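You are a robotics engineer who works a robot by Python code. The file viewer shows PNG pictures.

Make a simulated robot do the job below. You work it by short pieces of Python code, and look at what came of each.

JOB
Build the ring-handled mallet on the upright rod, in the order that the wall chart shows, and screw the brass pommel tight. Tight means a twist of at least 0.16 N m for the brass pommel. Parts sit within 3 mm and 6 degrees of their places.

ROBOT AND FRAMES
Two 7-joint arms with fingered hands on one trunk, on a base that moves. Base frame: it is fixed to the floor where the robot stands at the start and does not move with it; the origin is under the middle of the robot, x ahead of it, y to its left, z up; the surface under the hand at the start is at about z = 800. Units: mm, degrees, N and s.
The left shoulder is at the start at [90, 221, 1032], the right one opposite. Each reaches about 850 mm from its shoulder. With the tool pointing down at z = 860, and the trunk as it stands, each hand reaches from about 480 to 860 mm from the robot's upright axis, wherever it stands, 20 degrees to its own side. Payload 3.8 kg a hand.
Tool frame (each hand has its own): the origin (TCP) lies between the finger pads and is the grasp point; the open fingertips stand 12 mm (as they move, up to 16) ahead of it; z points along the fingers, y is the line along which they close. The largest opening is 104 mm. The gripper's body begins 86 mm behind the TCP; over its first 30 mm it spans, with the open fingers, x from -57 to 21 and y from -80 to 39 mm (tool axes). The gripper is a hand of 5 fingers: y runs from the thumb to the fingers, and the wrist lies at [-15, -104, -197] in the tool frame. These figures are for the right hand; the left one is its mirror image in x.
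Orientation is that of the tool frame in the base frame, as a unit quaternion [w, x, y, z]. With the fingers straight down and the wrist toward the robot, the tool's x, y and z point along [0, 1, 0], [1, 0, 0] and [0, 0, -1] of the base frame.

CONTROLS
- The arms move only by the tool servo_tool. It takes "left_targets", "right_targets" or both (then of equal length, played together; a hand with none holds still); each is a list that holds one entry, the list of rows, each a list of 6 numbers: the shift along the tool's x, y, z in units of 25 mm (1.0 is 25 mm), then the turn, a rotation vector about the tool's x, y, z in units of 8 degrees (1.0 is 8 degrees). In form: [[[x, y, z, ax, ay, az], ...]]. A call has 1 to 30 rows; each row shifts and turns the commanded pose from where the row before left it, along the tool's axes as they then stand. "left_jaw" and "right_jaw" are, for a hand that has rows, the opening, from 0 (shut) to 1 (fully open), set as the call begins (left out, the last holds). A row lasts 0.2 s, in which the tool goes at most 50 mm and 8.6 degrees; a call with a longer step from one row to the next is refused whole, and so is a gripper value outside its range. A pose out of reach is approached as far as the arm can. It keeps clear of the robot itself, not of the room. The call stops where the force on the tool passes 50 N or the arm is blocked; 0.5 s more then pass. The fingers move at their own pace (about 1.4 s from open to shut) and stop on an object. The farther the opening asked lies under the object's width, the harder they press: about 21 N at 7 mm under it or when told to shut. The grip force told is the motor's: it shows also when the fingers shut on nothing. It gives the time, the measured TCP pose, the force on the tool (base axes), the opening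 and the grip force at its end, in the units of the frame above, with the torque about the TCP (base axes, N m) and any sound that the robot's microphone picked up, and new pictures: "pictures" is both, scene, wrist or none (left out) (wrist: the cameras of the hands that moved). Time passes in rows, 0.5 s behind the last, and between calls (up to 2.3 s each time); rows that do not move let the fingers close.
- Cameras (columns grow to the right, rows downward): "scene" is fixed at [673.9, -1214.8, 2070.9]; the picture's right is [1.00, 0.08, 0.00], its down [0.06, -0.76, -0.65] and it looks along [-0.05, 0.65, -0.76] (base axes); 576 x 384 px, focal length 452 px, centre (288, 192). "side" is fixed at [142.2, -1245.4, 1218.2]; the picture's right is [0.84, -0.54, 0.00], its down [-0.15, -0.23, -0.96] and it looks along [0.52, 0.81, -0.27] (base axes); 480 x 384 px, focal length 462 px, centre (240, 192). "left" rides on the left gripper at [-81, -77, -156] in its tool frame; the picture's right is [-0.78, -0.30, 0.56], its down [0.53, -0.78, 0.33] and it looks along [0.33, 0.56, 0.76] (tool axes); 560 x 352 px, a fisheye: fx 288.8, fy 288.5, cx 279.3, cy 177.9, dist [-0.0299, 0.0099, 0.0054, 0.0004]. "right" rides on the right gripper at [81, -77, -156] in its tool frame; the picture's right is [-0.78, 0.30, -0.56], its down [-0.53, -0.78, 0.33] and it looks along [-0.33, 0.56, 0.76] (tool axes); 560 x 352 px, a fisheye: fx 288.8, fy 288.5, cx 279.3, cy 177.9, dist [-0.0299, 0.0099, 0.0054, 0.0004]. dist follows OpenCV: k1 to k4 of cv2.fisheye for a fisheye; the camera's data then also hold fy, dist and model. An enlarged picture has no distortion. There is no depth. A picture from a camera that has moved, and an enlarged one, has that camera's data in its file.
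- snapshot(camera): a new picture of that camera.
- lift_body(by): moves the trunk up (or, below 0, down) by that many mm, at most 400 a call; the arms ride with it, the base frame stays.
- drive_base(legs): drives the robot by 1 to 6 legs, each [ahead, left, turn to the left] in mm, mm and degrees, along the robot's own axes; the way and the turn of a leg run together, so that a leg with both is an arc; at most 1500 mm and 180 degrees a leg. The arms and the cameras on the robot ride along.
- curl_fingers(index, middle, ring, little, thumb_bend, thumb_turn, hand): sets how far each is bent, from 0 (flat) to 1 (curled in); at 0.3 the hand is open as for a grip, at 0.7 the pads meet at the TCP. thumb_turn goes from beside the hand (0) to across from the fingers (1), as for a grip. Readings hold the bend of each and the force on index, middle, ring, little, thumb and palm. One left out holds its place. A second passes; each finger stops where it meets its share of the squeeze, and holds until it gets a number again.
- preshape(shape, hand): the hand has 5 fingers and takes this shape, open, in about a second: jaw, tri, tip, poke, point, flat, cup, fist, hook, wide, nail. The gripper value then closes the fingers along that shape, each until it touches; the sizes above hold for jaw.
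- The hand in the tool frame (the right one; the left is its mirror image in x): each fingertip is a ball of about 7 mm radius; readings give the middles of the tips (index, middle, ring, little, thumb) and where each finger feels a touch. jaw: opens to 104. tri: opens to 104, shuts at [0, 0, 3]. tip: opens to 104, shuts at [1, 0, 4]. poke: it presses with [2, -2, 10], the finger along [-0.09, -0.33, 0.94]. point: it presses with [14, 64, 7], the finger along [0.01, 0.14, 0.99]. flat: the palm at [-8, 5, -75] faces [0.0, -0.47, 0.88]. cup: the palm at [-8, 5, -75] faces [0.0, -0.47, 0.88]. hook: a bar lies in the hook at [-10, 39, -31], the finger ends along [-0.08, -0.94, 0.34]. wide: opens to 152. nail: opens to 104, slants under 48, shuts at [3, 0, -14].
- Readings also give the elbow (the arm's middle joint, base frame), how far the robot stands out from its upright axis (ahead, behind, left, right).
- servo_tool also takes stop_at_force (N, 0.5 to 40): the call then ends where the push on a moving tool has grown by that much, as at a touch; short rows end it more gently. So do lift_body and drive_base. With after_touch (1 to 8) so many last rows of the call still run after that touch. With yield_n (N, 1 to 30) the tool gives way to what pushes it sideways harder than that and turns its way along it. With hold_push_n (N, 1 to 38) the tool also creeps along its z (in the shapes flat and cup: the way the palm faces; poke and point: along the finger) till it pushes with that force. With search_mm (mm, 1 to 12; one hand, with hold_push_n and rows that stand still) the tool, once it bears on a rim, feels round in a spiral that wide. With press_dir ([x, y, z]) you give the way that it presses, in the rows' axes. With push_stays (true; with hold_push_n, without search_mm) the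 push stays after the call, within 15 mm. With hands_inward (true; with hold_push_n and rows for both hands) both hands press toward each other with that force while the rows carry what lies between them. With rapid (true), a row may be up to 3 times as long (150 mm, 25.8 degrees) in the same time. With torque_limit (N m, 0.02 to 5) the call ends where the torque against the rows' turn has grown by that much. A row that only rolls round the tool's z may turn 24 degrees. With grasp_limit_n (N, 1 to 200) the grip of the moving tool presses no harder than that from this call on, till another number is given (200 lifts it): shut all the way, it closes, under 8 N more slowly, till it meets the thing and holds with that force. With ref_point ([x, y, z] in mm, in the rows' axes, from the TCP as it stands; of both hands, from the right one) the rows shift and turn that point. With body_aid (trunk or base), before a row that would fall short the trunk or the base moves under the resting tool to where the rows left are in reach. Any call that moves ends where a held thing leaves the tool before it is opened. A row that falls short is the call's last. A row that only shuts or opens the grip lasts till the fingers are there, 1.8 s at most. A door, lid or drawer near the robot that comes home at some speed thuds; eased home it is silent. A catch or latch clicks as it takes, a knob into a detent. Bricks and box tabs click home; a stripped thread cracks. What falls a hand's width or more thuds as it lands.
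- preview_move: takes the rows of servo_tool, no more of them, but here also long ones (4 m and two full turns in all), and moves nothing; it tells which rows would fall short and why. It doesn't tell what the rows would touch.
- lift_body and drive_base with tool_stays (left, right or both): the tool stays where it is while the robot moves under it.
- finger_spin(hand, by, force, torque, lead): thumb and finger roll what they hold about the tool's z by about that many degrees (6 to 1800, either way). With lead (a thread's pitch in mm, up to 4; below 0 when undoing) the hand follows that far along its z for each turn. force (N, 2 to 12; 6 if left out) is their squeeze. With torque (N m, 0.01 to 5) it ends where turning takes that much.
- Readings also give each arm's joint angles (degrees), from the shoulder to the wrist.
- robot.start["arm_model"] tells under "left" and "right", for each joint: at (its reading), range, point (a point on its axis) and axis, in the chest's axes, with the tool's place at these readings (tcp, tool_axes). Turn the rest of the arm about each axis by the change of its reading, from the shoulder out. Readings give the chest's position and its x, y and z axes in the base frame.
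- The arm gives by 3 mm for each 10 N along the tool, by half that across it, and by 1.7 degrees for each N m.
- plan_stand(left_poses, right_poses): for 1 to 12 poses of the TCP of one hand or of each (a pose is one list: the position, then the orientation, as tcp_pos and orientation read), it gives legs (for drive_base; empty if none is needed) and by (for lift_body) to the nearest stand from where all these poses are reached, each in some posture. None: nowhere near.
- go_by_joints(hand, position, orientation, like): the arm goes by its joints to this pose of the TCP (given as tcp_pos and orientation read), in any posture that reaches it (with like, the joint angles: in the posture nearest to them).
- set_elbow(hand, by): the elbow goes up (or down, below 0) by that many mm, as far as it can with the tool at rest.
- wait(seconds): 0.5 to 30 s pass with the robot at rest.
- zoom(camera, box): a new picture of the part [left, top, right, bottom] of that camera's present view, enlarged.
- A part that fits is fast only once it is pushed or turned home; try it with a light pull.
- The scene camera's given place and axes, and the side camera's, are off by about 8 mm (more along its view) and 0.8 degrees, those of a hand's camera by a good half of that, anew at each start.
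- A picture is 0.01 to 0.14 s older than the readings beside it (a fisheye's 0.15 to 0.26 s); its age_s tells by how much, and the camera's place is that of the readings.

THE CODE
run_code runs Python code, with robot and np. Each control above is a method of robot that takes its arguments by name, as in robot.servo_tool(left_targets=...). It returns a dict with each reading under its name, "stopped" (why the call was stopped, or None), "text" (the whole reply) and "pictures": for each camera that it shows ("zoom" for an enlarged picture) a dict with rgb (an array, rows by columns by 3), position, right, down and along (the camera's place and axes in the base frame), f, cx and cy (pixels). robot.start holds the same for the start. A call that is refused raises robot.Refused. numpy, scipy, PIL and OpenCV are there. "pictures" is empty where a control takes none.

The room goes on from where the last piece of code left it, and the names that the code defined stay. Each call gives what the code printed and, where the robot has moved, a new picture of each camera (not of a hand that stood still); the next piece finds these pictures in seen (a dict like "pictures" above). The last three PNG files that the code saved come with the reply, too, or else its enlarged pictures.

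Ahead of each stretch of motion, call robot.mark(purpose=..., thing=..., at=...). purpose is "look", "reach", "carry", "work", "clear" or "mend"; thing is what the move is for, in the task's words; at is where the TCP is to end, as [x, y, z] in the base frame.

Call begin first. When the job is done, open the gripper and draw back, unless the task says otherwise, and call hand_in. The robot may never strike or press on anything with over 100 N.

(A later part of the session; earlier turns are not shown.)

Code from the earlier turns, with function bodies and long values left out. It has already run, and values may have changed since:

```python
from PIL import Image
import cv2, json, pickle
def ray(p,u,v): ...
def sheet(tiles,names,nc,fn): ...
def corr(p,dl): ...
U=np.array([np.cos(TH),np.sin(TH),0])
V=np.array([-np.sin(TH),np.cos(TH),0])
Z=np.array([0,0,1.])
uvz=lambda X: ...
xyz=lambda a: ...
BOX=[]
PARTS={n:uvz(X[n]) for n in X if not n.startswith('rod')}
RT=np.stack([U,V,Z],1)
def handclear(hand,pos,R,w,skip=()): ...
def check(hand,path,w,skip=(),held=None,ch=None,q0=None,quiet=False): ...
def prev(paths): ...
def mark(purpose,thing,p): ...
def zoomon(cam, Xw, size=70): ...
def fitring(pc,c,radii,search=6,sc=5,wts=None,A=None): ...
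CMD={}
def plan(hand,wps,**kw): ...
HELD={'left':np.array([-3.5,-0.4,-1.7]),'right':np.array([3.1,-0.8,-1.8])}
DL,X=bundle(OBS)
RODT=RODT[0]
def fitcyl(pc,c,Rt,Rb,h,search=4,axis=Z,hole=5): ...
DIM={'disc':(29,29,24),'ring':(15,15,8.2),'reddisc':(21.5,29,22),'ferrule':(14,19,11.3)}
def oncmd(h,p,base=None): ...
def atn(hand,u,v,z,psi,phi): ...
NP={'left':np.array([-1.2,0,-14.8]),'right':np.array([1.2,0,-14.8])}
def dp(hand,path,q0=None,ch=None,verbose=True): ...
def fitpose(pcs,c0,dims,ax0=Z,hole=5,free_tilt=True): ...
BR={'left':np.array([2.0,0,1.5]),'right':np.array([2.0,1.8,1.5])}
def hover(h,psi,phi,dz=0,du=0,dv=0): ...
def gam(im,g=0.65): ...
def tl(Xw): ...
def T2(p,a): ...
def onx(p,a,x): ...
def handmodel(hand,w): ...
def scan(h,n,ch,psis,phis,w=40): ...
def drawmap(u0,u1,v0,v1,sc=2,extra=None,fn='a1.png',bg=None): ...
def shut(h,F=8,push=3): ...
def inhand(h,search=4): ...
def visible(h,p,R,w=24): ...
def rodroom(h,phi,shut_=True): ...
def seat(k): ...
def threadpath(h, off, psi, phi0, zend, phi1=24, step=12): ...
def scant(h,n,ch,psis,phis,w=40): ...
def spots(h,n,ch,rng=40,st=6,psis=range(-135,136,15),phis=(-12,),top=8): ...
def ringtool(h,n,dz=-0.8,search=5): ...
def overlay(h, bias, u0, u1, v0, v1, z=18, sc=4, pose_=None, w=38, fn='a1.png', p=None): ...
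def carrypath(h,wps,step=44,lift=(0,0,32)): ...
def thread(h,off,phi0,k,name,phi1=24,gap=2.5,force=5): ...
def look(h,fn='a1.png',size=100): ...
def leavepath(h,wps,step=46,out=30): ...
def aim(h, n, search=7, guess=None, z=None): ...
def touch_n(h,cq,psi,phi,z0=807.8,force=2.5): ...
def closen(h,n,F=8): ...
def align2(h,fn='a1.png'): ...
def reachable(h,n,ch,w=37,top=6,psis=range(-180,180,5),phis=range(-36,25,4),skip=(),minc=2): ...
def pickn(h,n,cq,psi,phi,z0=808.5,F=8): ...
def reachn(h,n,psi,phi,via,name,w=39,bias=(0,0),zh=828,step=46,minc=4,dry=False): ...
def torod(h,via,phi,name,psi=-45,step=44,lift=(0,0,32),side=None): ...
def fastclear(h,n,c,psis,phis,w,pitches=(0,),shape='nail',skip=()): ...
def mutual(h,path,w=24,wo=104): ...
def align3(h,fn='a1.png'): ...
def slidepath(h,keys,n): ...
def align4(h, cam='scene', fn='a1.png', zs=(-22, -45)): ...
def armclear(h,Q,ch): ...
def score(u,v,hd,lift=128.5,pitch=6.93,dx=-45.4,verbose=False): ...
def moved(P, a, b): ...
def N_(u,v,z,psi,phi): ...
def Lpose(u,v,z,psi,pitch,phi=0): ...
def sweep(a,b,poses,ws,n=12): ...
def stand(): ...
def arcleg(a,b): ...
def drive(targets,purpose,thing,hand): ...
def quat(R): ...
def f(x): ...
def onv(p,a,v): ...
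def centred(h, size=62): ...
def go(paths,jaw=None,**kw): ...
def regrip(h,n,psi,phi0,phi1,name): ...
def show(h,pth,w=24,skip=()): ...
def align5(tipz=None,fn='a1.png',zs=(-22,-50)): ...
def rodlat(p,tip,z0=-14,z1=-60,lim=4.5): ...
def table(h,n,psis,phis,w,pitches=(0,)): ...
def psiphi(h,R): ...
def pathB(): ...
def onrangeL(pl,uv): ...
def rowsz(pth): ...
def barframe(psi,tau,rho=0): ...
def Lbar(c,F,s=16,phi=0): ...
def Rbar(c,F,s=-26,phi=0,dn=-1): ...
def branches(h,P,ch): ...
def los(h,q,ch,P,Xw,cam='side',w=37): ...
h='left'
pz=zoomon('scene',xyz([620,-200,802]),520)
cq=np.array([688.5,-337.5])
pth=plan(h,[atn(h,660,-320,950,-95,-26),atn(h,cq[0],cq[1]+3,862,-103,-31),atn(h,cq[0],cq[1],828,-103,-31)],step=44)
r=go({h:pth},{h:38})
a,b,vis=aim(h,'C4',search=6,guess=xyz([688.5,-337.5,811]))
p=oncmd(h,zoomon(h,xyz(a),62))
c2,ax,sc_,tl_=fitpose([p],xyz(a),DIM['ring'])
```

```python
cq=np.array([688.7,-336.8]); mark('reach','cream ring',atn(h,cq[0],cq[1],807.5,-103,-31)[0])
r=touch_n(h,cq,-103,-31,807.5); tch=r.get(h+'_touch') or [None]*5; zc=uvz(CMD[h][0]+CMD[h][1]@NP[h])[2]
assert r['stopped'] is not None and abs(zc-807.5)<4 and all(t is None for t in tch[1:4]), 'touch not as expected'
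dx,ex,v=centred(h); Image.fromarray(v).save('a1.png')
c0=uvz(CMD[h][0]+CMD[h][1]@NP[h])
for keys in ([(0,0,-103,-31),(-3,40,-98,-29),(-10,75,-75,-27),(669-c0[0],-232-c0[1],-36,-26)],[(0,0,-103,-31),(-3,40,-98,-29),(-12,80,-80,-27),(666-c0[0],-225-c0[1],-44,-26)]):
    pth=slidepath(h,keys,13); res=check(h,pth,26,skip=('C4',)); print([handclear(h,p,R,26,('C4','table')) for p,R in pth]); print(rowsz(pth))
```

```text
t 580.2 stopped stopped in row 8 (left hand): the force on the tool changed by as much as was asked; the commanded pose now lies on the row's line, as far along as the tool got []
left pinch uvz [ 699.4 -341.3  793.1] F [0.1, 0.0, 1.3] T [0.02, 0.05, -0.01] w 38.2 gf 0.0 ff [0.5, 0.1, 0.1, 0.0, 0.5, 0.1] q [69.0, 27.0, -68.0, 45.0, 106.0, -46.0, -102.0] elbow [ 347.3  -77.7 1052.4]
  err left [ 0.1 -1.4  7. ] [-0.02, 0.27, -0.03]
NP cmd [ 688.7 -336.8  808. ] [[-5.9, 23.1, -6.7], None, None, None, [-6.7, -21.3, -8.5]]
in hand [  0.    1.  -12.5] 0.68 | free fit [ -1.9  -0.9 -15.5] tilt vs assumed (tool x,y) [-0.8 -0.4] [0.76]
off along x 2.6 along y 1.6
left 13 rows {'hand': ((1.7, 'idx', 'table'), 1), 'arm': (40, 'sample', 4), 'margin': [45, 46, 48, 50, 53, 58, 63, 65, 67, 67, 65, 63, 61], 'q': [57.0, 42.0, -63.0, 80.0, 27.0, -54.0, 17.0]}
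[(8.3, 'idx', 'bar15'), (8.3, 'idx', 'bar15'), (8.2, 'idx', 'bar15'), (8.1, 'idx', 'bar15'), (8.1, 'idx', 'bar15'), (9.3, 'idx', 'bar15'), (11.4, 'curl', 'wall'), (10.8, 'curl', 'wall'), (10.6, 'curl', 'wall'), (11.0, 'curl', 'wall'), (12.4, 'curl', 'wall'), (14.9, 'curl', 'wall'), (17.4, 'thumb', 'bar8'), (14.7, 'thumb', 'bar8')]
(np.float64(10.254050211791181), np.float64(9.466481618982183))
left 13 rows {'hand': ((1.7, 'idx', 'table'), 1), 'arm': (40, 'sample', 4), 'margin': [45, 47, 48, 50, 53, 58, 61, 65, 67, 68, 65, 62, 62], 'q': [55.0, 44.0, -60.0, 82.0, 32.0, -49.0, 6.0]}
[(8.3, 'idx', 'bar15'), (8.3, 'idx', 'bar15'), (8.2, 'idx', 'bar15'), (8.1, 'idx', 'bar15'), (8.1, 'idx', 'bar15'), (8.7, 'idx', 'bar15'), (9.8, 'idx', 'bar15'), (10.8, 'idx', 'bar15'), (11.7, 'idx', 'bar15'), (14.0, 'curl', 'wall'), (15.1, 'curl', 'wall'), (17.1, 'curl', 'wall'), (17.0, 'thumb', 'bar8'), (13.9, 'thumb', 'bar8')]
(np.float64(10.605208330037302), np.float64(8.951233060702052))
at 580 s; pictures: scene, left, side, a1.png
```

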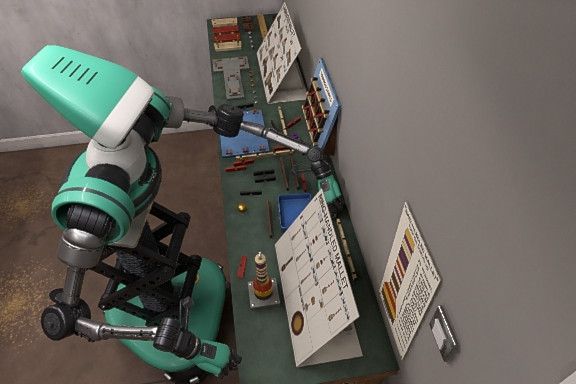

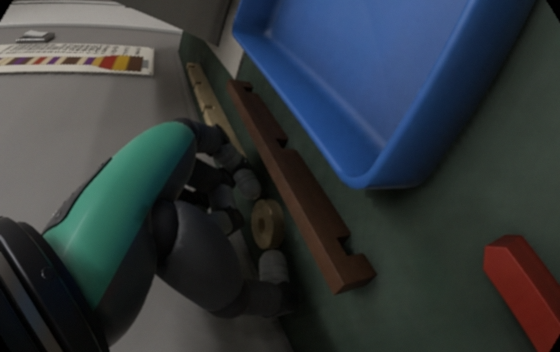

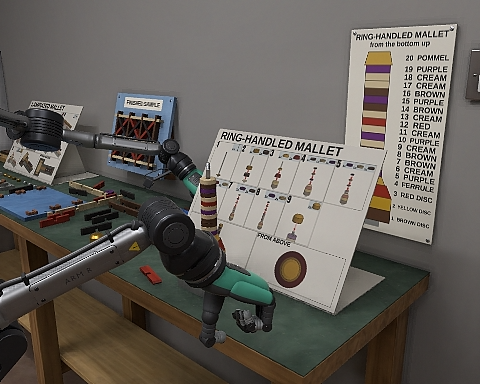

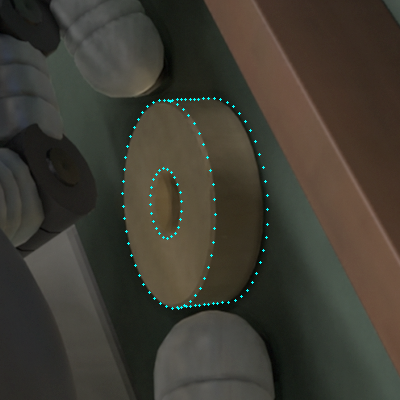

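```python
keys=[(0,0,-103,-31),(-2,40,-97,-29),(-10,78,-75,-27),(668-c0[0],-230-c0[1],-40,-26)]
pth=slidepath(h,keys,15); res=check(h,pth,26,skip=('C4',)); print(rowsz(pth)); r=prev({h:pth}); assert rowsz(pth)[1]<8.5 and 'every row' in r['text']
r=shut(h,3.5,2); assert 22<r[h+'_gripper_width']<28
R=CMD[h][1]; mark('carry','cream ring',pth[-1][0])
r=go({h:pth},hold_push_n=2,press_dir=[float(a) for a in R.T@(-Z)]); print(r.get(h+'_touch'))
dx,ex,v=centred(h); Image.fromarray(v).save('a1.png'); print(uvz(CMD[h][0]+CMD[h][1]@NP[h]))
```

```text
left 15 rows {'hand': ((1.7, 'idx', 'table'), 1), 'arm': (40, 'sample', 5), 'margin': [44, 46, 48, 49, 51, 55, 59, 62, 65, 66, 67, 66, 64, 63, 62], 'q': [56.0, 43.0, -62.0, 81.0, 29.0, -51.0, 12.0]}
(np.float64(8.831933632890266), np.float64(7.7250103285786))
preview: every row is in reach
left fingertips at the last pose, as now bent (base frame): [[729.0, -71.0, 808.0], [700.0, -62.0, 843.0], [702.0, -51.0, 856.0], [704.0, -44.0, 867.0], [681.0, -47.0, 809.0]]
t 581.4 stopped None []
left pinch uvz [ 701.1 -340.   794.4] F [0.8, -0.3, 2.5] T [-0.03, 0.02, 0.01] w 27.2 gf 4.0 ff [3.5, 0.0, 0.1, 0.0, 1.5, 0.1] q [69.0, 27.0, -68.0, 45.0, 106.0, -46.0, -102.0] elbow [ 349.1  -77.3 1049.9]
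moved [1.7 1.2 1.3] [-3.3, 19.2, -14.4] [-2.2, -22.0, -15.0] [[-4.7, 13.8, -10.0], None, None, None, [-0.9, -16.1, -13.8]]
t 584.9 stopped None []
left pinch uvz [ 676.8 -224.6  794. ] F [0.2, 0.9, 2.7] T [-0.01, 0.0, 0.0] w 24.9 gf 2.9 ff [5.0, 0.0, 0.1, 0.0, 3.9, 0.0] q [64.0, 45.0, -74.0, 81.0, 32.0, -48.0, 18.0] elbow [ 319.4   14.1 1052.8]
  err left [ 2.1 -1.7  1.8] [-0.18, -0.12, 0.1]
[[-2.8, 13.5, -10.9], None, None, None, [-1.8, -14.7, -12.5]]
in hand [ -0.6  -0.2 -13. ] 0.67 | free fit [ 2.1  2.7 -9. ] tilt vs assumed (tool x,y) [-1.8 -0.9] [0.58]
off along x 1.8 along y 0.4
[ 668. -230.  808.]
at 585 s; pictures: scene, left, side, a1.png
```

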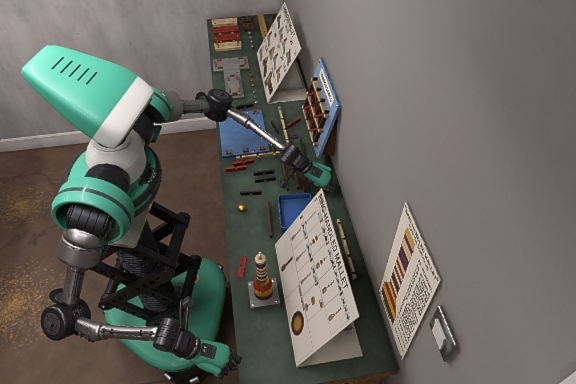

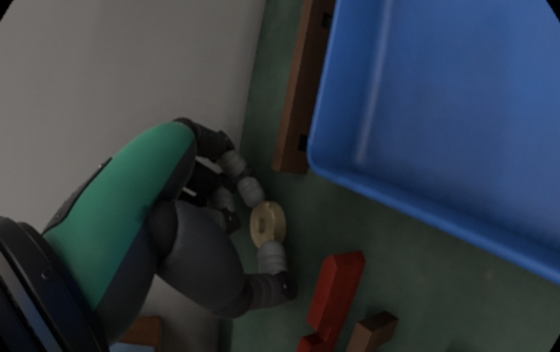

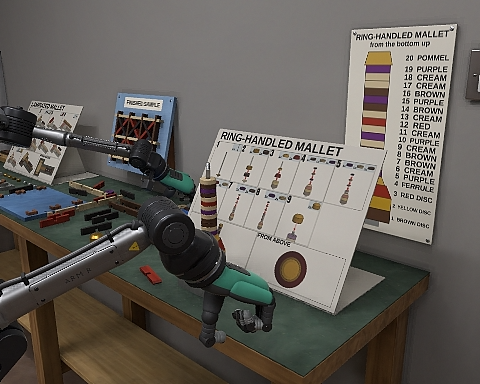

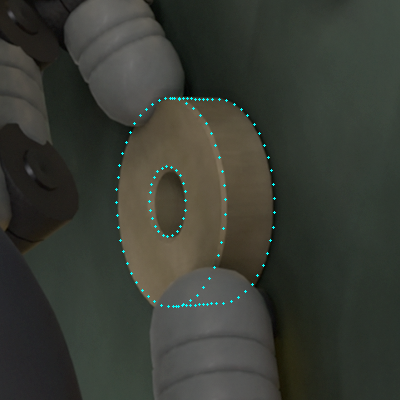

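```python
HELD[h]=np.array([-1.0,-0.3,-13.4]); c=uvz(CMD[h][0]+CMD[h][1]@HELD[h]); print(c,[ (phi,handclear(h,*atn(h,c[0],c[1],810,-35,phi),35,('C4','table'))) for phi in (-26,-18,-10,-5)])
v=regrip(h,'C4',-35,-26,-5,'cream ring'); Image.fromarray(v).save('a1.png'); print(HELD[h],uvz(CMD[h][0]+CMD[h][1]@NP[h]))
```

```text
[ 669.  -229.3  807.4] [(-26, (12.3, 'thumb', 'bar8')), (-18, (13.5, 'thumb', 'bar8')), (-10, (13.9, 'curl', 'wall')), (-5, (11.1, 'palm', 'wall'))]
t 587.1 stopped stopped in row 8 (left hand): the force on the tool changed by as much as was asked; the commanded pose now lies on the row's line, as far along as the tool got []
left pinch uvz [ 673.2 -228.1  790.4] F [0.8, 0.2, -0.7] T [0.01, 0.02, 0.0] w 35.3 gf 0.0 ff [0.2, 0.1, 0.0, 0.0, 0.0, 0.0] q [64.0, 45.0, -68.0, 73.0, 59.0, -44.0, 8.0] elbow [ 319.6   12.4 1053. ]
  err left [ 1.7 -1.2  4.5] [-0.14, -0.19, -0.02]
None [ 669.  -229.3  808.7]
in hand [  0.1  -0.8 -13. ] 0.93 | free fit [  0.7   0.1 -12.2] tilt vs assumed (tool x,y) [-1.7 -0.9] [0.74]
off along x 2.0 along y -0.2
t 587.7 stopped None []
left pinch uvz [ 674.1 -226.5  789.7] F [-0.3, -0.3, 0.2] T [0.01, -0.03, 0.01] w 34.7 gf 0.1 ff [0.5, 0.0, 0.0, 0.0, 0.1, 0.1] q [64.0, 45.0, -68.0, 73.0, 60.0, -44.0, 7.0] elbow [ 317.7   14.9 1052.5]
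  err left [ 1.5 -1.2 -1. ] [-0.14, -0.19, -0.02]
t 589.6 stopped None []
left pinch uvz [ 673.4 -226.2  789.4] F [-1.1, 2.6, 3.6] T [-0.04, 0.02, 0.02] w 25.6 gf 7.9 ff [10.3, 0.0, 0.0, 0.1, 9.6, 0.1] q [63.0, 45.0, -68.0, 72.0, 60.0, -44.0, 7.0] elbow [ 319.2   13.9 1053. ]
moved [-0.7  0.3 -0.3] [-2.6, 19.3, -14.1] [-3.3, -20.7, -15.5] [[-2.8, 14.8, -11.7], None, None, None, [-0.5, -14.8, -13.3]]
in hand [ -1.6   1.3 -13.2] 0.82 | free fit [ -1.8   1.3 -14.1] tilt vs assumed (tool x,y) [-2.  -0.7] [0.66]
[ -1.6   1.3 -13.2] [ 670.1 -227.7  809. ]
at 590 s; pictures: scene, left, side, a1.png
```

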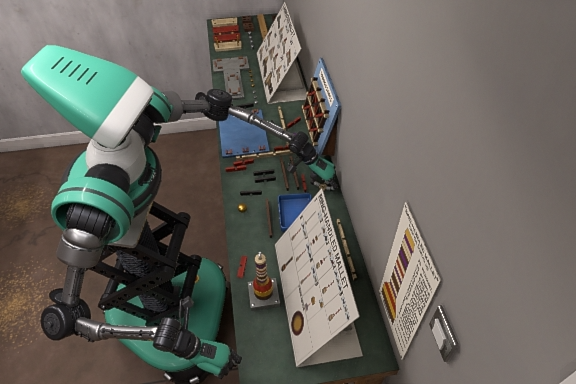

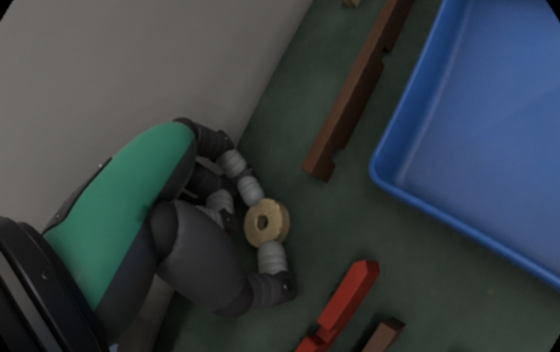

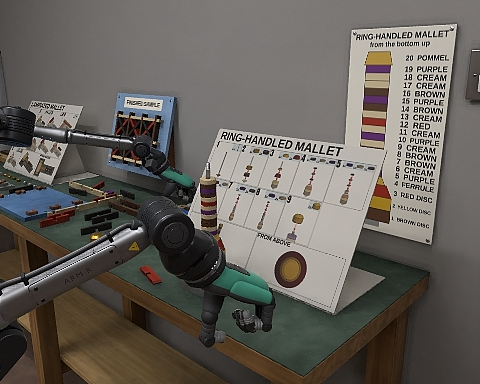

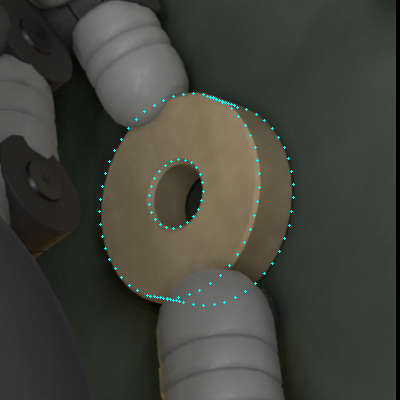

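```python
BR['left']=np.array([1.5,-0.5,-1.5])
via=[atn(h,600,-285,900,-38,-5),atn(h,450,-420,1010,-42,-5)]
pth=carrypath(h,via+[hover(h,-45,-5,14,0,70),hover(h,-45,-5,7,0,9),hover(h,-45,-5)],lift=(-4,-2,32)); res=check(h,pth[1:],24); print(mutual(h,pth,24,37),rowsz(pth),[handclear(h,p,R,24)[0] for p,R in pth])
r=torod(h,via,-5,'cream ring',lift=(-4,-2,32))
def align2b(h,zs=(-20,-34),fn='a1.png'):
    cc=CMD[h][0]+CMD[h][1]@HELD[h]; guess=cc+xyz(BR[h])
    ps=corr(zoomon('side',guess-5*Z,60),DL['side']); cuv,s1,v1=fitcyl(ps,guess,15,15,8.2,7)
    o,d=ray(ps,*cuv); dh=np.array([d[0],d[1],0]); t=((RODT-o)@dh)/(dh@dh); q=o+t*d; e1=np.cross(Z,dh/np.linalg.norm(dh)); a1=(q-RODT)@e1
    ph=oncmd(h,zoomon(h,cc-22*Z,105)); c_,s2,v2=fitring(ph,cc,[4.9,14.8],search=4)
    lat,e2,v3,s3=rodlat(ph,c_-15*Z,*zs,lim=6)
    x=np.linalg.solve([[e1@U,e1@V],[e2@U,e2@V]],[a1,-lat]); along=(x[0]*U+x[1]*V)@dh/(dh@dh); off=np.array([x[0],x[1],(q+along*d)[2]-4.1-RODT[2]])
    print('ring middle - rod tip',off,'side',round(a1,2),'hand',round(-lat,2),'scores',np.round([s1,s2,s3],2),'bias',uvz(RODT+xyz(off)+4.1*Z-cc))
    sheet([v1,cv2.resize(v2,(400,400)),v3],['side',h,'rod'],3,fn); return off
off=align2b(h)
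```

```text
left 18 rows {'hand': ((11.3, 'palm', 'wall'), 1), 'arm': (72, 'lattice', 1), 'margin': [68, 66, 61, 53, 46, 40, 35, 32, 29, 27, 26, 25, 24, 23, 23, 19, 16, 15], 'q': [91.0, -7.0, -72.0, 81.0, 48.0, -88.0, 49.0]}
182.9 (np.float64(41.12956368693935), np.float64(1.180734954974032)) [3.7, 9.6, 12.0, 15.6, 29.0, 35.2, 57.3, 77.1, 79.6, 53.3, 44.5, 63.4, 83.8, 82.3, 93.7, 70.2, 42.4, 18.8, 14.1, 12.8]
left 18 rows {'hand': ((11.3, 'palm', 'wall'), 1), 'arm': (72, 'lattice', 1), 'margin': [68, 66, 61, 53, 46, 40, 35, 32, 29, 27, 26, 25, 24, 23, 23, 19, 16, 15], 'q': [91.0, -7.0, -72.0, 81.0, 48.0, -88.0, 49.0]}
cost 1304 max step 9 min margin 15 min|q6| 45 end [88, -8, -69, 81, 45, -90, 47]
preview: every row is in reach
left fingertips at the last pose, as now bent (base frame): [[550.0, -537.0, 1057.0], [534.0, -519.0, 1102.0], [540.0, -504.0, 1109.0], [545.0, -494.0, 1116.0], [515.0, -516.0, 1058.0]]
t 593.9 stopped None []
left pinch uvz [ 390.6 -639.7 1039.3] F [0.3, -0.4, -0.2] T [-0.01, 0.02, -0.03] w 25.0 gf 7.7 ff [7.3, 0.0, 0.0, 0.1, 7.4, 0.0] q [95.0, -5.0, -76.0, 82.0, 54.0, -85.0, 52.0] elbow [ 349.7 -243.7 1166.5]
  err left [ 0.1 -1.4 -3.4] [-0.15, 0.31, -0.06]
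[[-3.0, 14.4, -13.4], None, None, None, [-3.1, -15.2, -13.1]]
ring middle - rod tip [-2.3  0.4 12.4] side 2.0 hand 0.6 scores [0.5 0.8 0.8] bias [-0.8 -0.1 -0.2]
at 594 s; pictures: scene, left, side, a1.png
```

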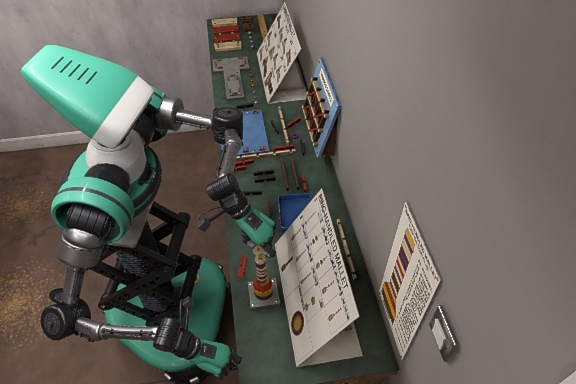

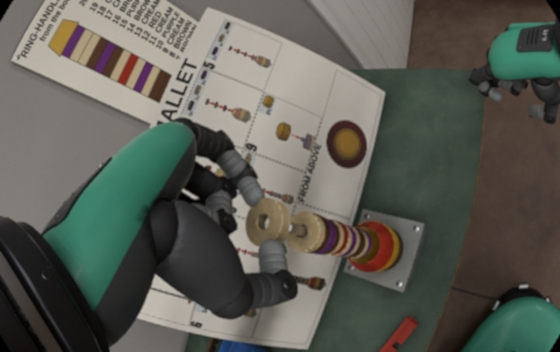

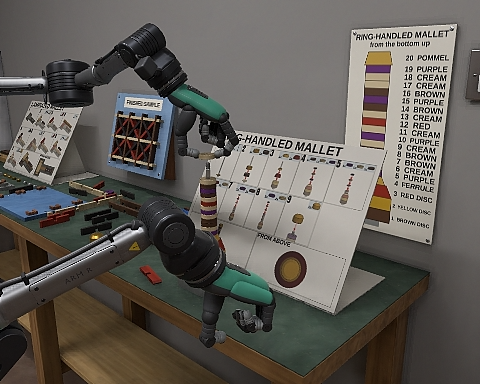

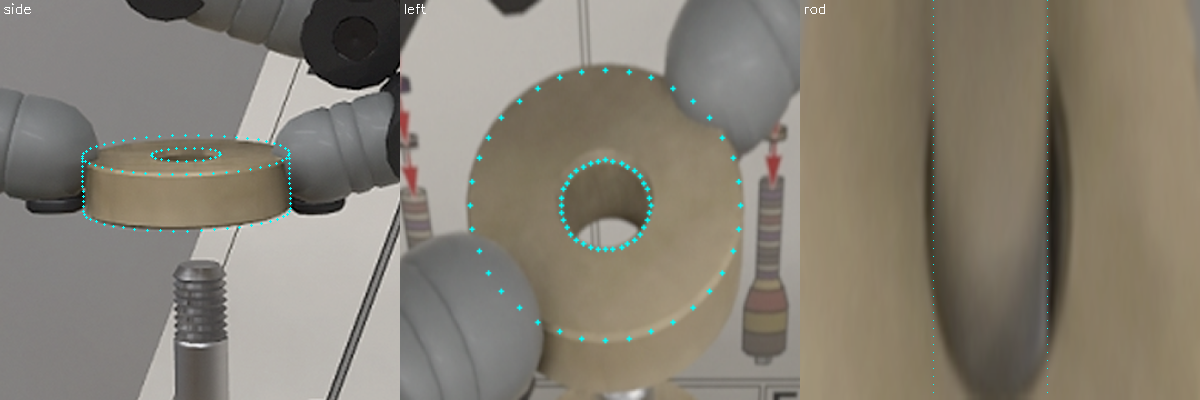

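```python
BR['left']=np.array([-0.8,-0.1,-0.5])
L,ph_=threadpath(h,off,0,-5,seat(18)+0,3); print(ph_,len(L))
r=thread(h,off,-5,18,'cream ring',phi1=3,gap=0.0)
look(h,size=80)
```

```text
5.7000000000000455 7
t 596.9 stopped None []
left pinch uvz [ 390.3 -641.3 1004. ] F [-1.3, -0.1, 1.9] T [0.0, -0.01, 0.0] w 23.3 gf 7.9 ff [7.8, 0.1, 0.0, 0.0, 8.3, 0.0] q [97.0, 2.0, -85.0, 85.0, 62.0, -69.0, 59.0] elbow [ 358.7 -215.1 1172.2]
  err left [-0.2 -0.4 -2.3] [-0.04, -0.04, -0.01]
[-2.3, 18.8, -13.5] [-1.1, -19.8, -14.9] [[-3.1, 15.0, -13.1], None, None, None, [-1.9, -15.1, -12.3]] ring top [ 391.6 -641.7 1023.5] lean 5.7000000000000455
at 597 s; pictures: scene, left, side, a1.png
```

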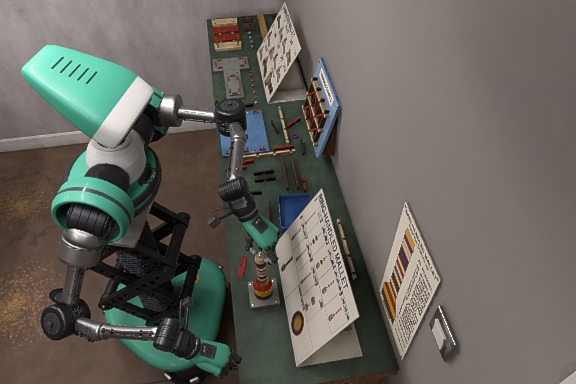

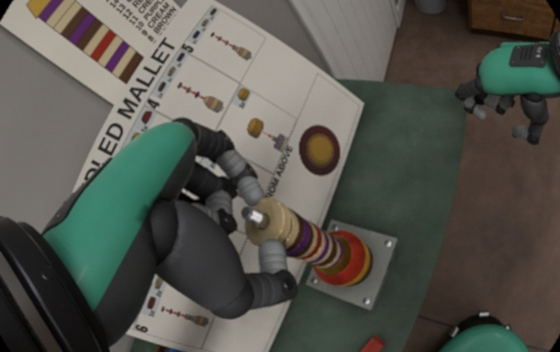

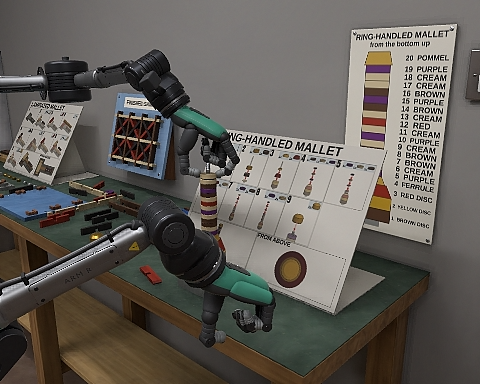

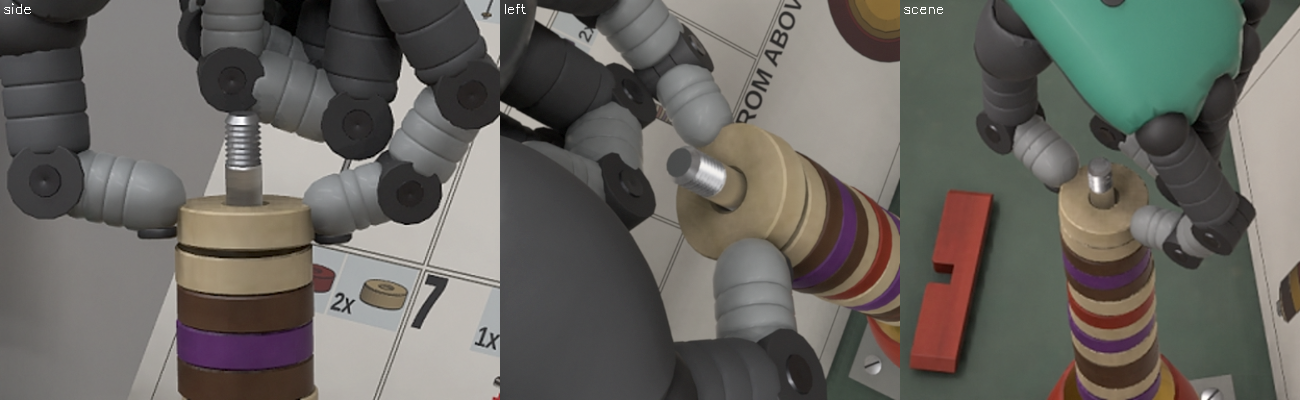

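```python
pz=zoomon('scene',xyz([610,70,802]),300); pz2=zoomon('side',xyz([610,70,860]),420)
sheet([cv2.resize(gam(pz['rgb'],.8),(900,600)),cv2.resize(gam(pz2['rgb'],.8),(750,600))],['scene','side'],2,'a1.png')
table('left','P4',np.arange(-130,31,10),np.arange(-33,10,3),35)
print([(b[0],np.round(b[1]).tolist(),np.round(b[3]).tolist(),np.round(b[2],2).tolist()) for b in BOX if b[0] in('sample','lattice','sampleleg','bar0','bar1','bar3','bar4','jig','jigblk')])
```

```text
P4 pitch 0 psi [-130, -120, -110, -100, -90, -80, -70, -60, -50, -40, -30, -20, -10, 0, 10, 20, 30]
 -33   -9.0   -5.1   -2.0    2.2   -1.6   -3.7   -3.9   -9.0  -11.9  -12.7  -13.0  -11.0   -9.8  -10.1  -10.5  -12.7  -12.2 ('idx', 'bar0')
 -30   -8.6   -4.8   -1.2    3.2   -1.0   -3.6   -4.1   -8.6  -11.7  -12.9  -12.9  -11.1   -9.8  -10.1  -10.4  -12.6  -12.0 ('thumb', 'bar1')
 -27   -8.3   -4.4   -0.4    3.9   -0.4   -3.4   -4.3   -8.3  -11.4  -12.7  -12.8  -11.2   -9.8  -10.1  -10.4  -12.5  -11.9 ('thumb', 'bar1')
 -24   -8.0   -4.0    0.4    4.5    0.2   -3.3   -4.5   -8.0  -11.2  -12.6  -12.7  -11.2   -9.8  -10.1  -10.4  -12.4  -11.7 ('thumb', 'bar1')
 -21  -12.1   -3.5    1.2    5.1    0.8   -3.1   -4.8   -7.7  -10.9  -12.5  -12.6  -11.3   -9.8  -10.1  -10.3  -12.4  -11.5 ('palm', 'lattice')
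 -18  -17.0   -7.3    2.0    1.2   -2.4   -5.2   -7.0   -7.9  -10.6  -12.3  -12.5  -11.4   -9.8  -10.1  -10.3  -12.3  -11.3 ('idx', 'bar0')
 -15  -21.4  -12.5   -3.1   -3.0   -5.2   -6.9   -7.5   -7.9  -10.4  -12.3  -12.3  -11.5   -9.9  -10.1  -10.2  -12.2  -11.3 ('palm', 'lattice')
 -12  -27.6  -17.5   -8.6   -7.3   -8.1   -8.9   -9.2   -9.0  -10.1  -12.2  -12.2  -11.6   -9.9  -10.1  -10.2  -12.1  -11.4 ('palm', 'lattice')
  -9  -34.6  -22.9  -14.2  -11.4  -11.1  -11.1  -10.5   -8.9   -9.8  -12.1  -12.1  -11.7  -10.0  -10.1  -10.1  -12.0  -11.6 ('palm', 'lattice')
  -6  -40.8  -29.9  -19.8  -15.3  -13.8  -13.3  -10.9   -9.7   -9.5  -12.1  -12.0  -11.8  -10.0  -10.1  -10.1  -11.9  -11.7 ('thumb', 'bar0')
  -3  -45.5  -36.6  -25.5  -19.4  -16.4  -14.8  -13.2  -13.3  -12.0  -12.1  -11.8  -11.8  -10.0  -10.1  -10.1  -11.8  -11.8 ('tip', 'bar0')
   0  -50.1  -40.7  -31.3  -23.8  -19.0  -16.0  -16.7  -16.7  -15.5  -12.4  -11.7  -11.9  -10.1  -10.1  -10.0  -11.8  -11.9 ('tip', 'bar0')
   3  -48.0  -44.3  -37.0  -29.2  -21.8  -17.4  -16.3  -15.1  -14.5  -13.6  -11.6  -12.0  -10.1  -10.1  -10.0  -11.7  -12.1 ('tip', 'bar0')
   6  -45.8  -51.4  -42.8  -35.2  -26.3  -18.8  -16.2  -15.7  -14.7  -12.2  -11.5  -12.1  -10.2  -10.1   -9.9  -11.6  -12.2 ('tip', 'bar0')
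   9  -43.5  -45.5  -45.4  -40.8  -32.1  -21.1  -17.2  -16.1  -12.7  -12.2  -11.3  -12.2  -10.2  -10.1   -9.9  -11.5  -12.3 ('tip', 'bar0')
[('bar0', [578.0, 148.0, 810.0], [122.0, 5.0, 10.0], [[0.0, 1.0, 0.0], [-1.0, 0.0, 0.0], [0.0, 0.0, 1.0]]), ('bar1', [627.0, 154.0, 810.0], [42.0, 5.0, 10.0], [[-0.78, -0.63, 0.0], [0.63, -0.78, 0.0], [0.0, 0.0, 1.0]]), ('bar3', [632.0, -5.0, 810.0], [40.0, 5.0, 10.0], [[-0.04, -1.0, 0.0], [1.0, -0.04, 0.0], [0.0, 0.0, 1.0]]), ('bar4', [558.0, 4.0, 810.0], [41.0, 5.0, 10.0], [[-1.0, -0.02, 0.0], [0.02, -1.0, 0.0], [0.0, 0.0, 1.0]]), ('jig', [402.0, 130.0, 806.0], [97.0, 136.0, 6.0], [[1.0, 0.0, 0.0], [0.0, 1.0, 0.0], [0.0, 0.0, 1.0]]), ('jigblk', [400.0, 14.0, 812.0], [84.0, 14.0, 12.0], [[1.0, 0.0, 0.0], [0.0, 1.0, 0.0], [0.0, 0.0, 1.0]]), ('sample', [699.0, 4.0, 999.0], [123.0, 150.0, 6.0], [[0.26, 0.0, 0.97], [0.0, 1.0, 0.0], [0.97, 0.0, -0.26]]), ('lattice', [680.0, 4.0, 982.0], [88.0, 122.0, 11.0], [[0.26, 0.0, 0.97], [0.0, 1.0, 0.0], [0.97, 0.0, -0.26]]), ('sampleleg', [714.0, 5.0, 980.0], [24.0, 105.0, 120.0], [[1.0, 0.0, 0.0], [0.0, 1.0, 0.0], [0.0, 0.0, 1.0]])]
at 597 s; pictures: a1.png
```

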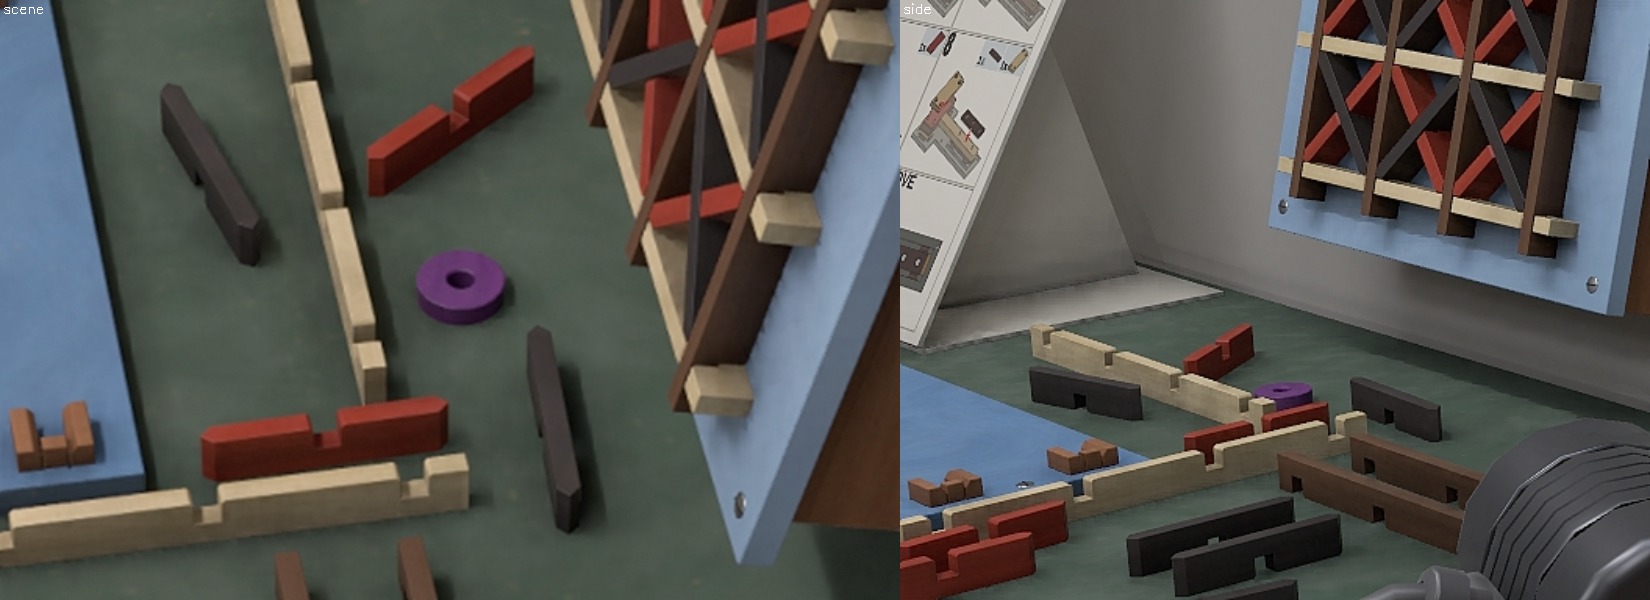

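```python
table('left','P4',np.arange(-112,-89,2),np.arange(-26,-15,2),35)
cq=PARTS['P4'][:2]
via=[atn(h,420,-480,1050,-55,0),atn(h,500,-150,1000,-80,-14),atn(h,585,55,910,-102,-22)]
pth=leavepath(h,via+[atn(h,cq[0]-3,cq[1],868,-103,-22),atn(h,cq[0]-1,cq[1],843,-103,-22)],step=46)
res=check(h,pth[2:],36,skip=('P4',)); dp(h,pth); r=prev({h:pth}); print(rowsz(pth),[handclear(h,p,R,36,('P4',)) for p,R in pth])
```

```text
P4 pitch 0 psi [-112, -110, -108, -106, -104, -102, -100, -98, -96, -94, -92, -90]
 -26   -1.3   -0.2    1.1    2.4    3.5    4.4    4.1    3.1    2.2    1.4    0.6   -0.2 ('idx', 'bar0')
 -24   -0.8    0.4    1.6    2.9    4.2    5.1    4.5    3.6    2.6    1.8    1.0    0.2 ('idx', 'bar0')
 -22   -0.2    0.9    2.2    3.5    4.8    5.9    5.0    4.0    3.1    2.2    1.4    0.6 ('idx', 'bar0')
 -20    0.3    1.5    2.7    4.0    5.1    4.5    3.7    2.9    2.2    1.4    0.7    0.0 ('palm', 'lattice')
 -18    0.5    2.0    2.7    2.5    2.2    1.7    1.2    0.4   -0.3   -1.1   -1.8   -2.4 ('palm', 'lattice')
 -16   -3.1   -1.2   -0.4   -0.6   -0.8   -1.1   -1.6   -2.1   -2.6   -3.2   -3.8   -4.4 ('palm', 'lattice')
left 19 rows {'hand': ((-6.6, 'curl', 'lattice'), 18), 'arm': (79, 'lattice', 19), 'margin': [33, 42, 36, 30, 25, 22, 21, 20, 21, 23, 27, 33, 41, 47, 40, 32, 26, 25, 26], 'q': [52.0, 55.0, -26.0, 36.0, 99.0, -88.0, -130.0]}
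cost 5029 max step 16 min margin 13 min|q6| 72 end [49, 48, -1, 36, 76, -95, -130]
preview: every row is in reach
left fingertips at the last pose, as now bent (base frame): [[578.0, 202.0, 838.0], [570.0, 223.0, 883.0], [583.0, 225.0, 897.0], [592.0, 227.0, 906.0], [576.0, 241.0, 839.0]]
(np.float64(45.487605518377826), np.float64(4.4770683414538865)) [(0.2, 'curl', 'rod'), (0.2, 'curl', 'rod'), (9.5, 'tip', 'stack'), (29.8, 'tip', 'stack'), (61.5, 'idx', 'stack'), (91.2, 'idx', 'strut-542'), (97.5, 'idx', 'strut-542'), (99.0, 'tip', 'table'), (99.0, 'tip', 'table'), (99.0, 'tip', 'table'), (99.0, 'tip', 'table'), (99.0, 'tip', 'table'), (99.0, 'tip', 'table'), (99.0, 'tip', 'table'), (99.0, 'tip', 'table'), (91.6, 'curl', 'lattice'), (73.2, 'curl', 'lattice'), (54.6, 'curl', 'lattice'), (36.0, 'curl', 'lattice'), (8.8, 'curl', 'lattice'), (-6.6, 'curl', 'lattice'), (-1.5, 'curl', 'lattice')]
at 597 s; pictures: scene, side
```

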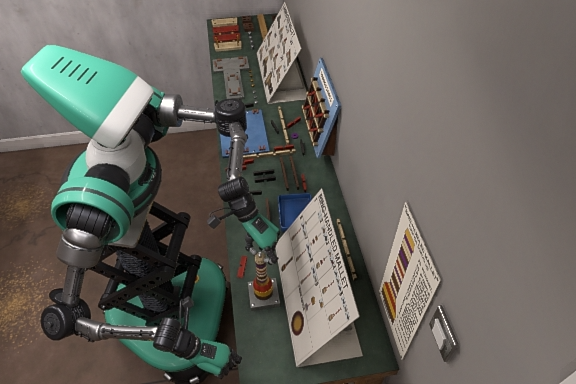

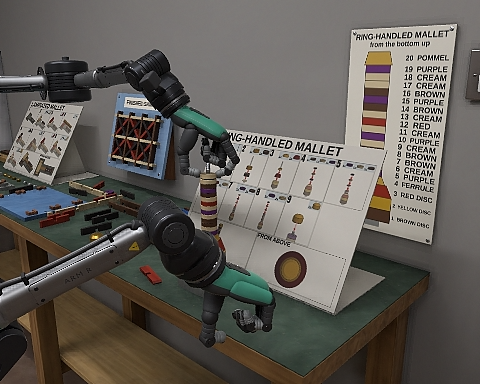

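```python
for phi in (-22,-25):
    print('phi',phi,'u',list(range(585,620,4)))
    for z in (870,860,850,843,836,830,824,818,812,808):
        row=[handclear(h,*atn(h,u,cq[1],z,-103,phi),36,('P4','table')) for u in range(585,620,4)]
        print(z,' '.join(f'{a[0]:5.1f}{a[2][:4]:>5s}' for a in row))
```

```text
phi -22 u [585, 589, 593, 597, 601, 605, 609, 613, 617]
870  20.5 latt  16.6 latt  12.7 latt   8.9 latt   5.0 latt   1.1 latt  -2.7 latt  -6.6 latt -10.4 latt
860  18.6 latt  14.6 latt  10.6 latt   6.6 latt   2.6 latt  -1.4 latt  -5.3 latt  -9.2 latt -11.5 latt
850  20.2 latt  16.4 latt  12.8 latt   9.3 latt   5.8 latt   2.4 latt  -1.1 latt  -4.1 latt  -6.9 latt
843  15.3 bar0  15.3 bar0  15.6 bar0  12.8 latt   9.2 latt   5.4 latt   1.7 latt  -1.5 latt  -4.8 latt
836   8.3 bar0   8.3 bar0   8.8 bar0  10.2 bar0  12.0 latt   8.2 latt   4.5 latt   1.2 latt  -2.4 latt
830   2.3 bar0   2.3 bar0   3.1 bar0   5.2 bar0   7.7 bar0  10.2 bar0   6.9 latt   3.4 latt   0.2 latt
824  -3.7 bar0  -3.7 bar0  -2.0 bar0   0.6 bar0   3.0 bar0   5.5 bar0   8.6 bar0   5.7 latt   2.3 latt
818  -9.7 bar0  -7.9 bar0  -6.1 bar0  -4.2 bar0  -1.4 bar0   2.2 bar0   5.3 bar0   8.1 latt   4.5 latt
812 -11.7 bar0 -11.9 bar0 -10.4 bar0  -6.4 bar0  -4.7 bar0  -1.1 bar0   2.1 bar0   5.4 bar0   4.3 latt
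808 -11.7 bar0 -11.9 bar0 -10.4 bar0  -9.4 bar0  -5.4 bar0  -3.5 bar0   0.0 bar0   3.1 bar0   5.0 latt
phi -25 u [585, 589, 593, 597, 601, 605, 609, 613, 617]
870  23.0 latt  19.1 latt  15.2 latt  11.4 latt   7.5 latt   3.7 latt  -0.2 latt  -4.1 latt  -7.9 latt
860  20.8 latt  16.9 latt  12.9 latt   8.9 latt   5.0 latt   1.0 latt  -2.8 latt  -6.7 latt -10.5 latt
850  21.7 latt  17.9 latt  14.1 latt  10.3 latt   6.8 latt   3.4 latt   0.0 latt  -3.3 latt  -6.5 latt
843  15.3 bar0  15.3 bar0  15.6 bar0  13.9 latt  10.5 latt   7.1 latt   3.7 latt  -0.1 latt  -3.6 latt
836   8.3 bar0   8.3 bar0   8.8 bar0  10.2 bar0  12.4 bar0  10.2 latt   6.7 latt   3.0 latt  -0.6 latt
830   2.3 bar0   2.3 bar0   3.1 bar0   5.2 bar0   7.6 bar0   9.9 bar0   9.4 latt   5.7 latt   2.1 latt
824  -3.7 bar0  -3.7 bar0  -1.9 bar0   0.5 bar0   2.7 bar0   5.2 bar0   8.2 bar0   8.5 latt   4.8 latt
818  -9.7 bar0  -8.0 bar0  -6.2 bar0  -4.5 bar0  -1.7 bar0   1.9 bar0   4.7 bar0   7.8 bar1   7.5 latt
812 -11.6 bar0 -12.1 bar0 -10.7 bar0  -6.7 bar0  -5.3 bar0  -1.6 bar0   1.3 bar0   4.5 bar0   7.4 bar0
808 -11.6 bar0 -12.1 bar0 -10.7 bar0  -9.9 bar0  -5.9 bar0  -4.4 bar0  -0.8 bar0   2.0 bar0   4.0 bar0
at 597 s; pictures: none, as the robot has not moved
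```

```python
via=[atn(h,420,-480,1050,-55,0),atn(h,490,-150,990,-80,-14),atn(h,565,55,895,-102,-23)]
pth=leavepath(h,via+[atn(h,592,cq[1],846,-103,-23.5)],step=46)
res=check(h,pth[2:],36,skip=('P4',)); dp(h,pth); r=prev({h:pth}); print(rowsz(pth),[handclear(h,p,R,36,('P4',))[0] for p,R in pth])
assert res['hand'][0][0]>8 and 'every row' in r['text']
mark('reach','purple ring',pth[-1][0]); r=go({h:pth},{h:36}); assert r['stopped'] is None
a,b,vis=aim(h,'P4',search=7,guess=xyz([613.9,73.7,810]))
p=oncmd(h,zoomon(h,xyz(a),62)); c2,ax,sc_,tl_=fitpose([p],xyz(a),DIM['ring']); print(uvz(c2),sc_,np.degrees(ax@RT)[:2], uvz(p['position']))
ps=zoomon('side',RODT-20*Z,80)
sheet([cv2.resize(vis,(400,400)),tl_[0],cv2.resize(gam(ps['rgb'],.8),(500,400))],['top','cyl','side'],3,'a1.png')
```

```text
left 19 rows {'hand': ((16.1, 'curl', 'lattice'), 19), 'arm': (101, 'lattice', 19), 'margin': [33, 41, 36, 30, 26, 22, 20, 19, 19, 21, 24, 29, 35, 36, 38, 41, 33, 31, 31], 'q': [39.0, 62.0, -22.0, 50.0, 107.0, -84.0, -126.0]}
cost 4556 max step 13 min margin 13 min|q6| 72 end [37, 48, 9, 50, 77, -97, -126]
preview: every row is in reach
left fingertips at the last pose, as now bent (base frame): [[558.0, 197.0, 841.0], [548.0, 218.0, 886.0], [561.0, 220.0, 900.0], [570.0, 222.0, 910.0], [556.0, 236.0, 843.0]]
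(np.float64(44.334125217349055), np.float64(4.458626043167895)) [0.2, 0.2, 9.2, 28.9, 59.6, 90.9, 96.6, 99.0, 99.0, 99.0, 99.0, 99.0, 99.0, 99.0, 99.0, 99.0, 91.1, 74.4, 57.9, 37.4, 18.7, 16.1]
t 602.5 stopped None []
left pinch uvz [600.2  70.9 825.7] F [1.0, -0.2, 0.9] T [0.01, 0.04, 0.03] w 36.2 gf 0.1 ff [0.1, 0.0, 0.0, 0.0, 0.1, 0.0] q [75.0, 72.0, -90.0, 49.0, 144.0, -72.0, -136.0] elbow [ 258.2  112.5 1124.2]
  err left [-0.4 -0.1 -4. ] [-0.08, 0.09, -0.17]
aim left P4 free [613.6  77.1 813.8] at assumed height [617.5  74.1 810. ] scores [0.6 0.7 0.8 0.8 0.8 0.8 0.7]
[614.1  76.8 813.4] [0.7] [ 0.3 -0.2] [485.2 176.6 938.2]
at 602 s; pictures: scene, left, side, a1.png
```

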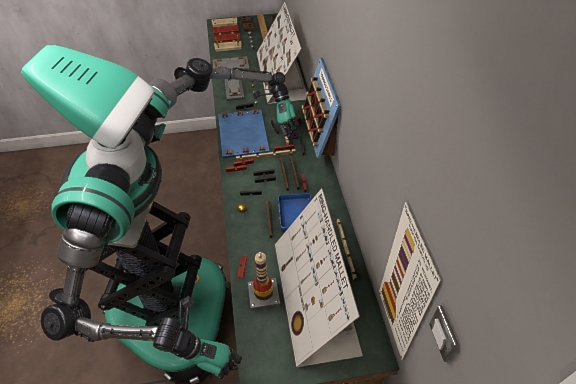

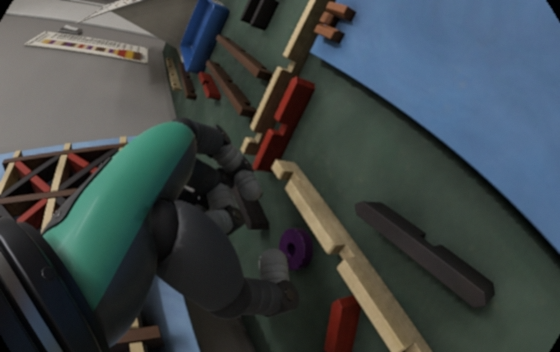

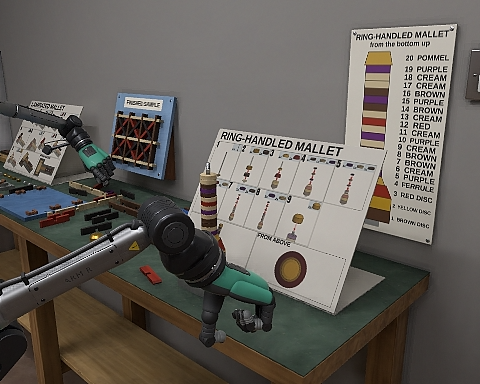

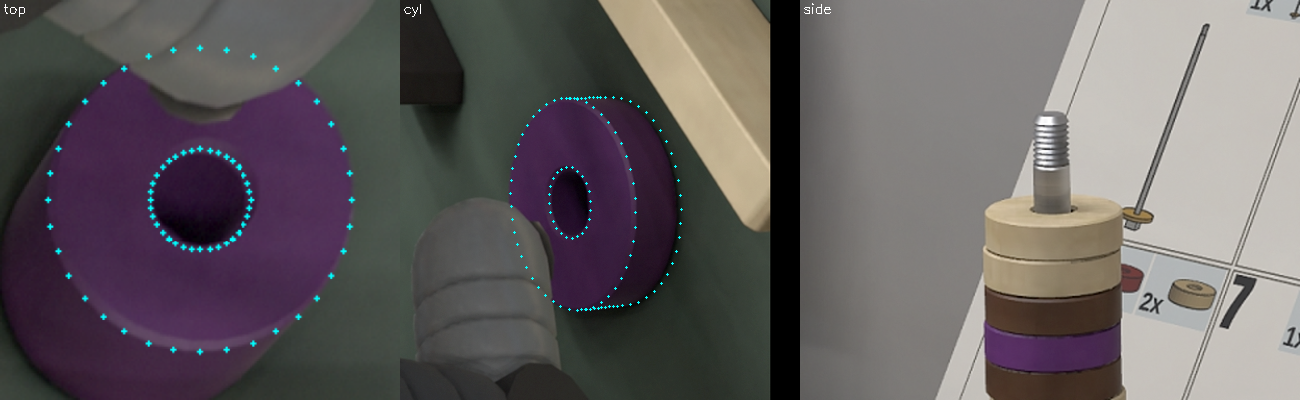

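```python
bias=np.array([0.1,-3.3,-3.7])
overlay(h,bias,530,690,-30,190,z=18,sc=5,pose_=atn(h,613.9,73.7,808.5,-103,-23.5),w=35)
pz=zoomon('scene',xyz([630,70,870]),220); pz2=zoomon('side',xyz([630,70,870]),260)
sheet([cv2.resize(gam(pz['rgb'],.8),(750,500)),cv2.resize(gam(pz2['rgb'],.8),(625,500))],['scene','side'],2,'a2.png')
```

```text
at 602 s; pictures: a1.png, a2.png
```

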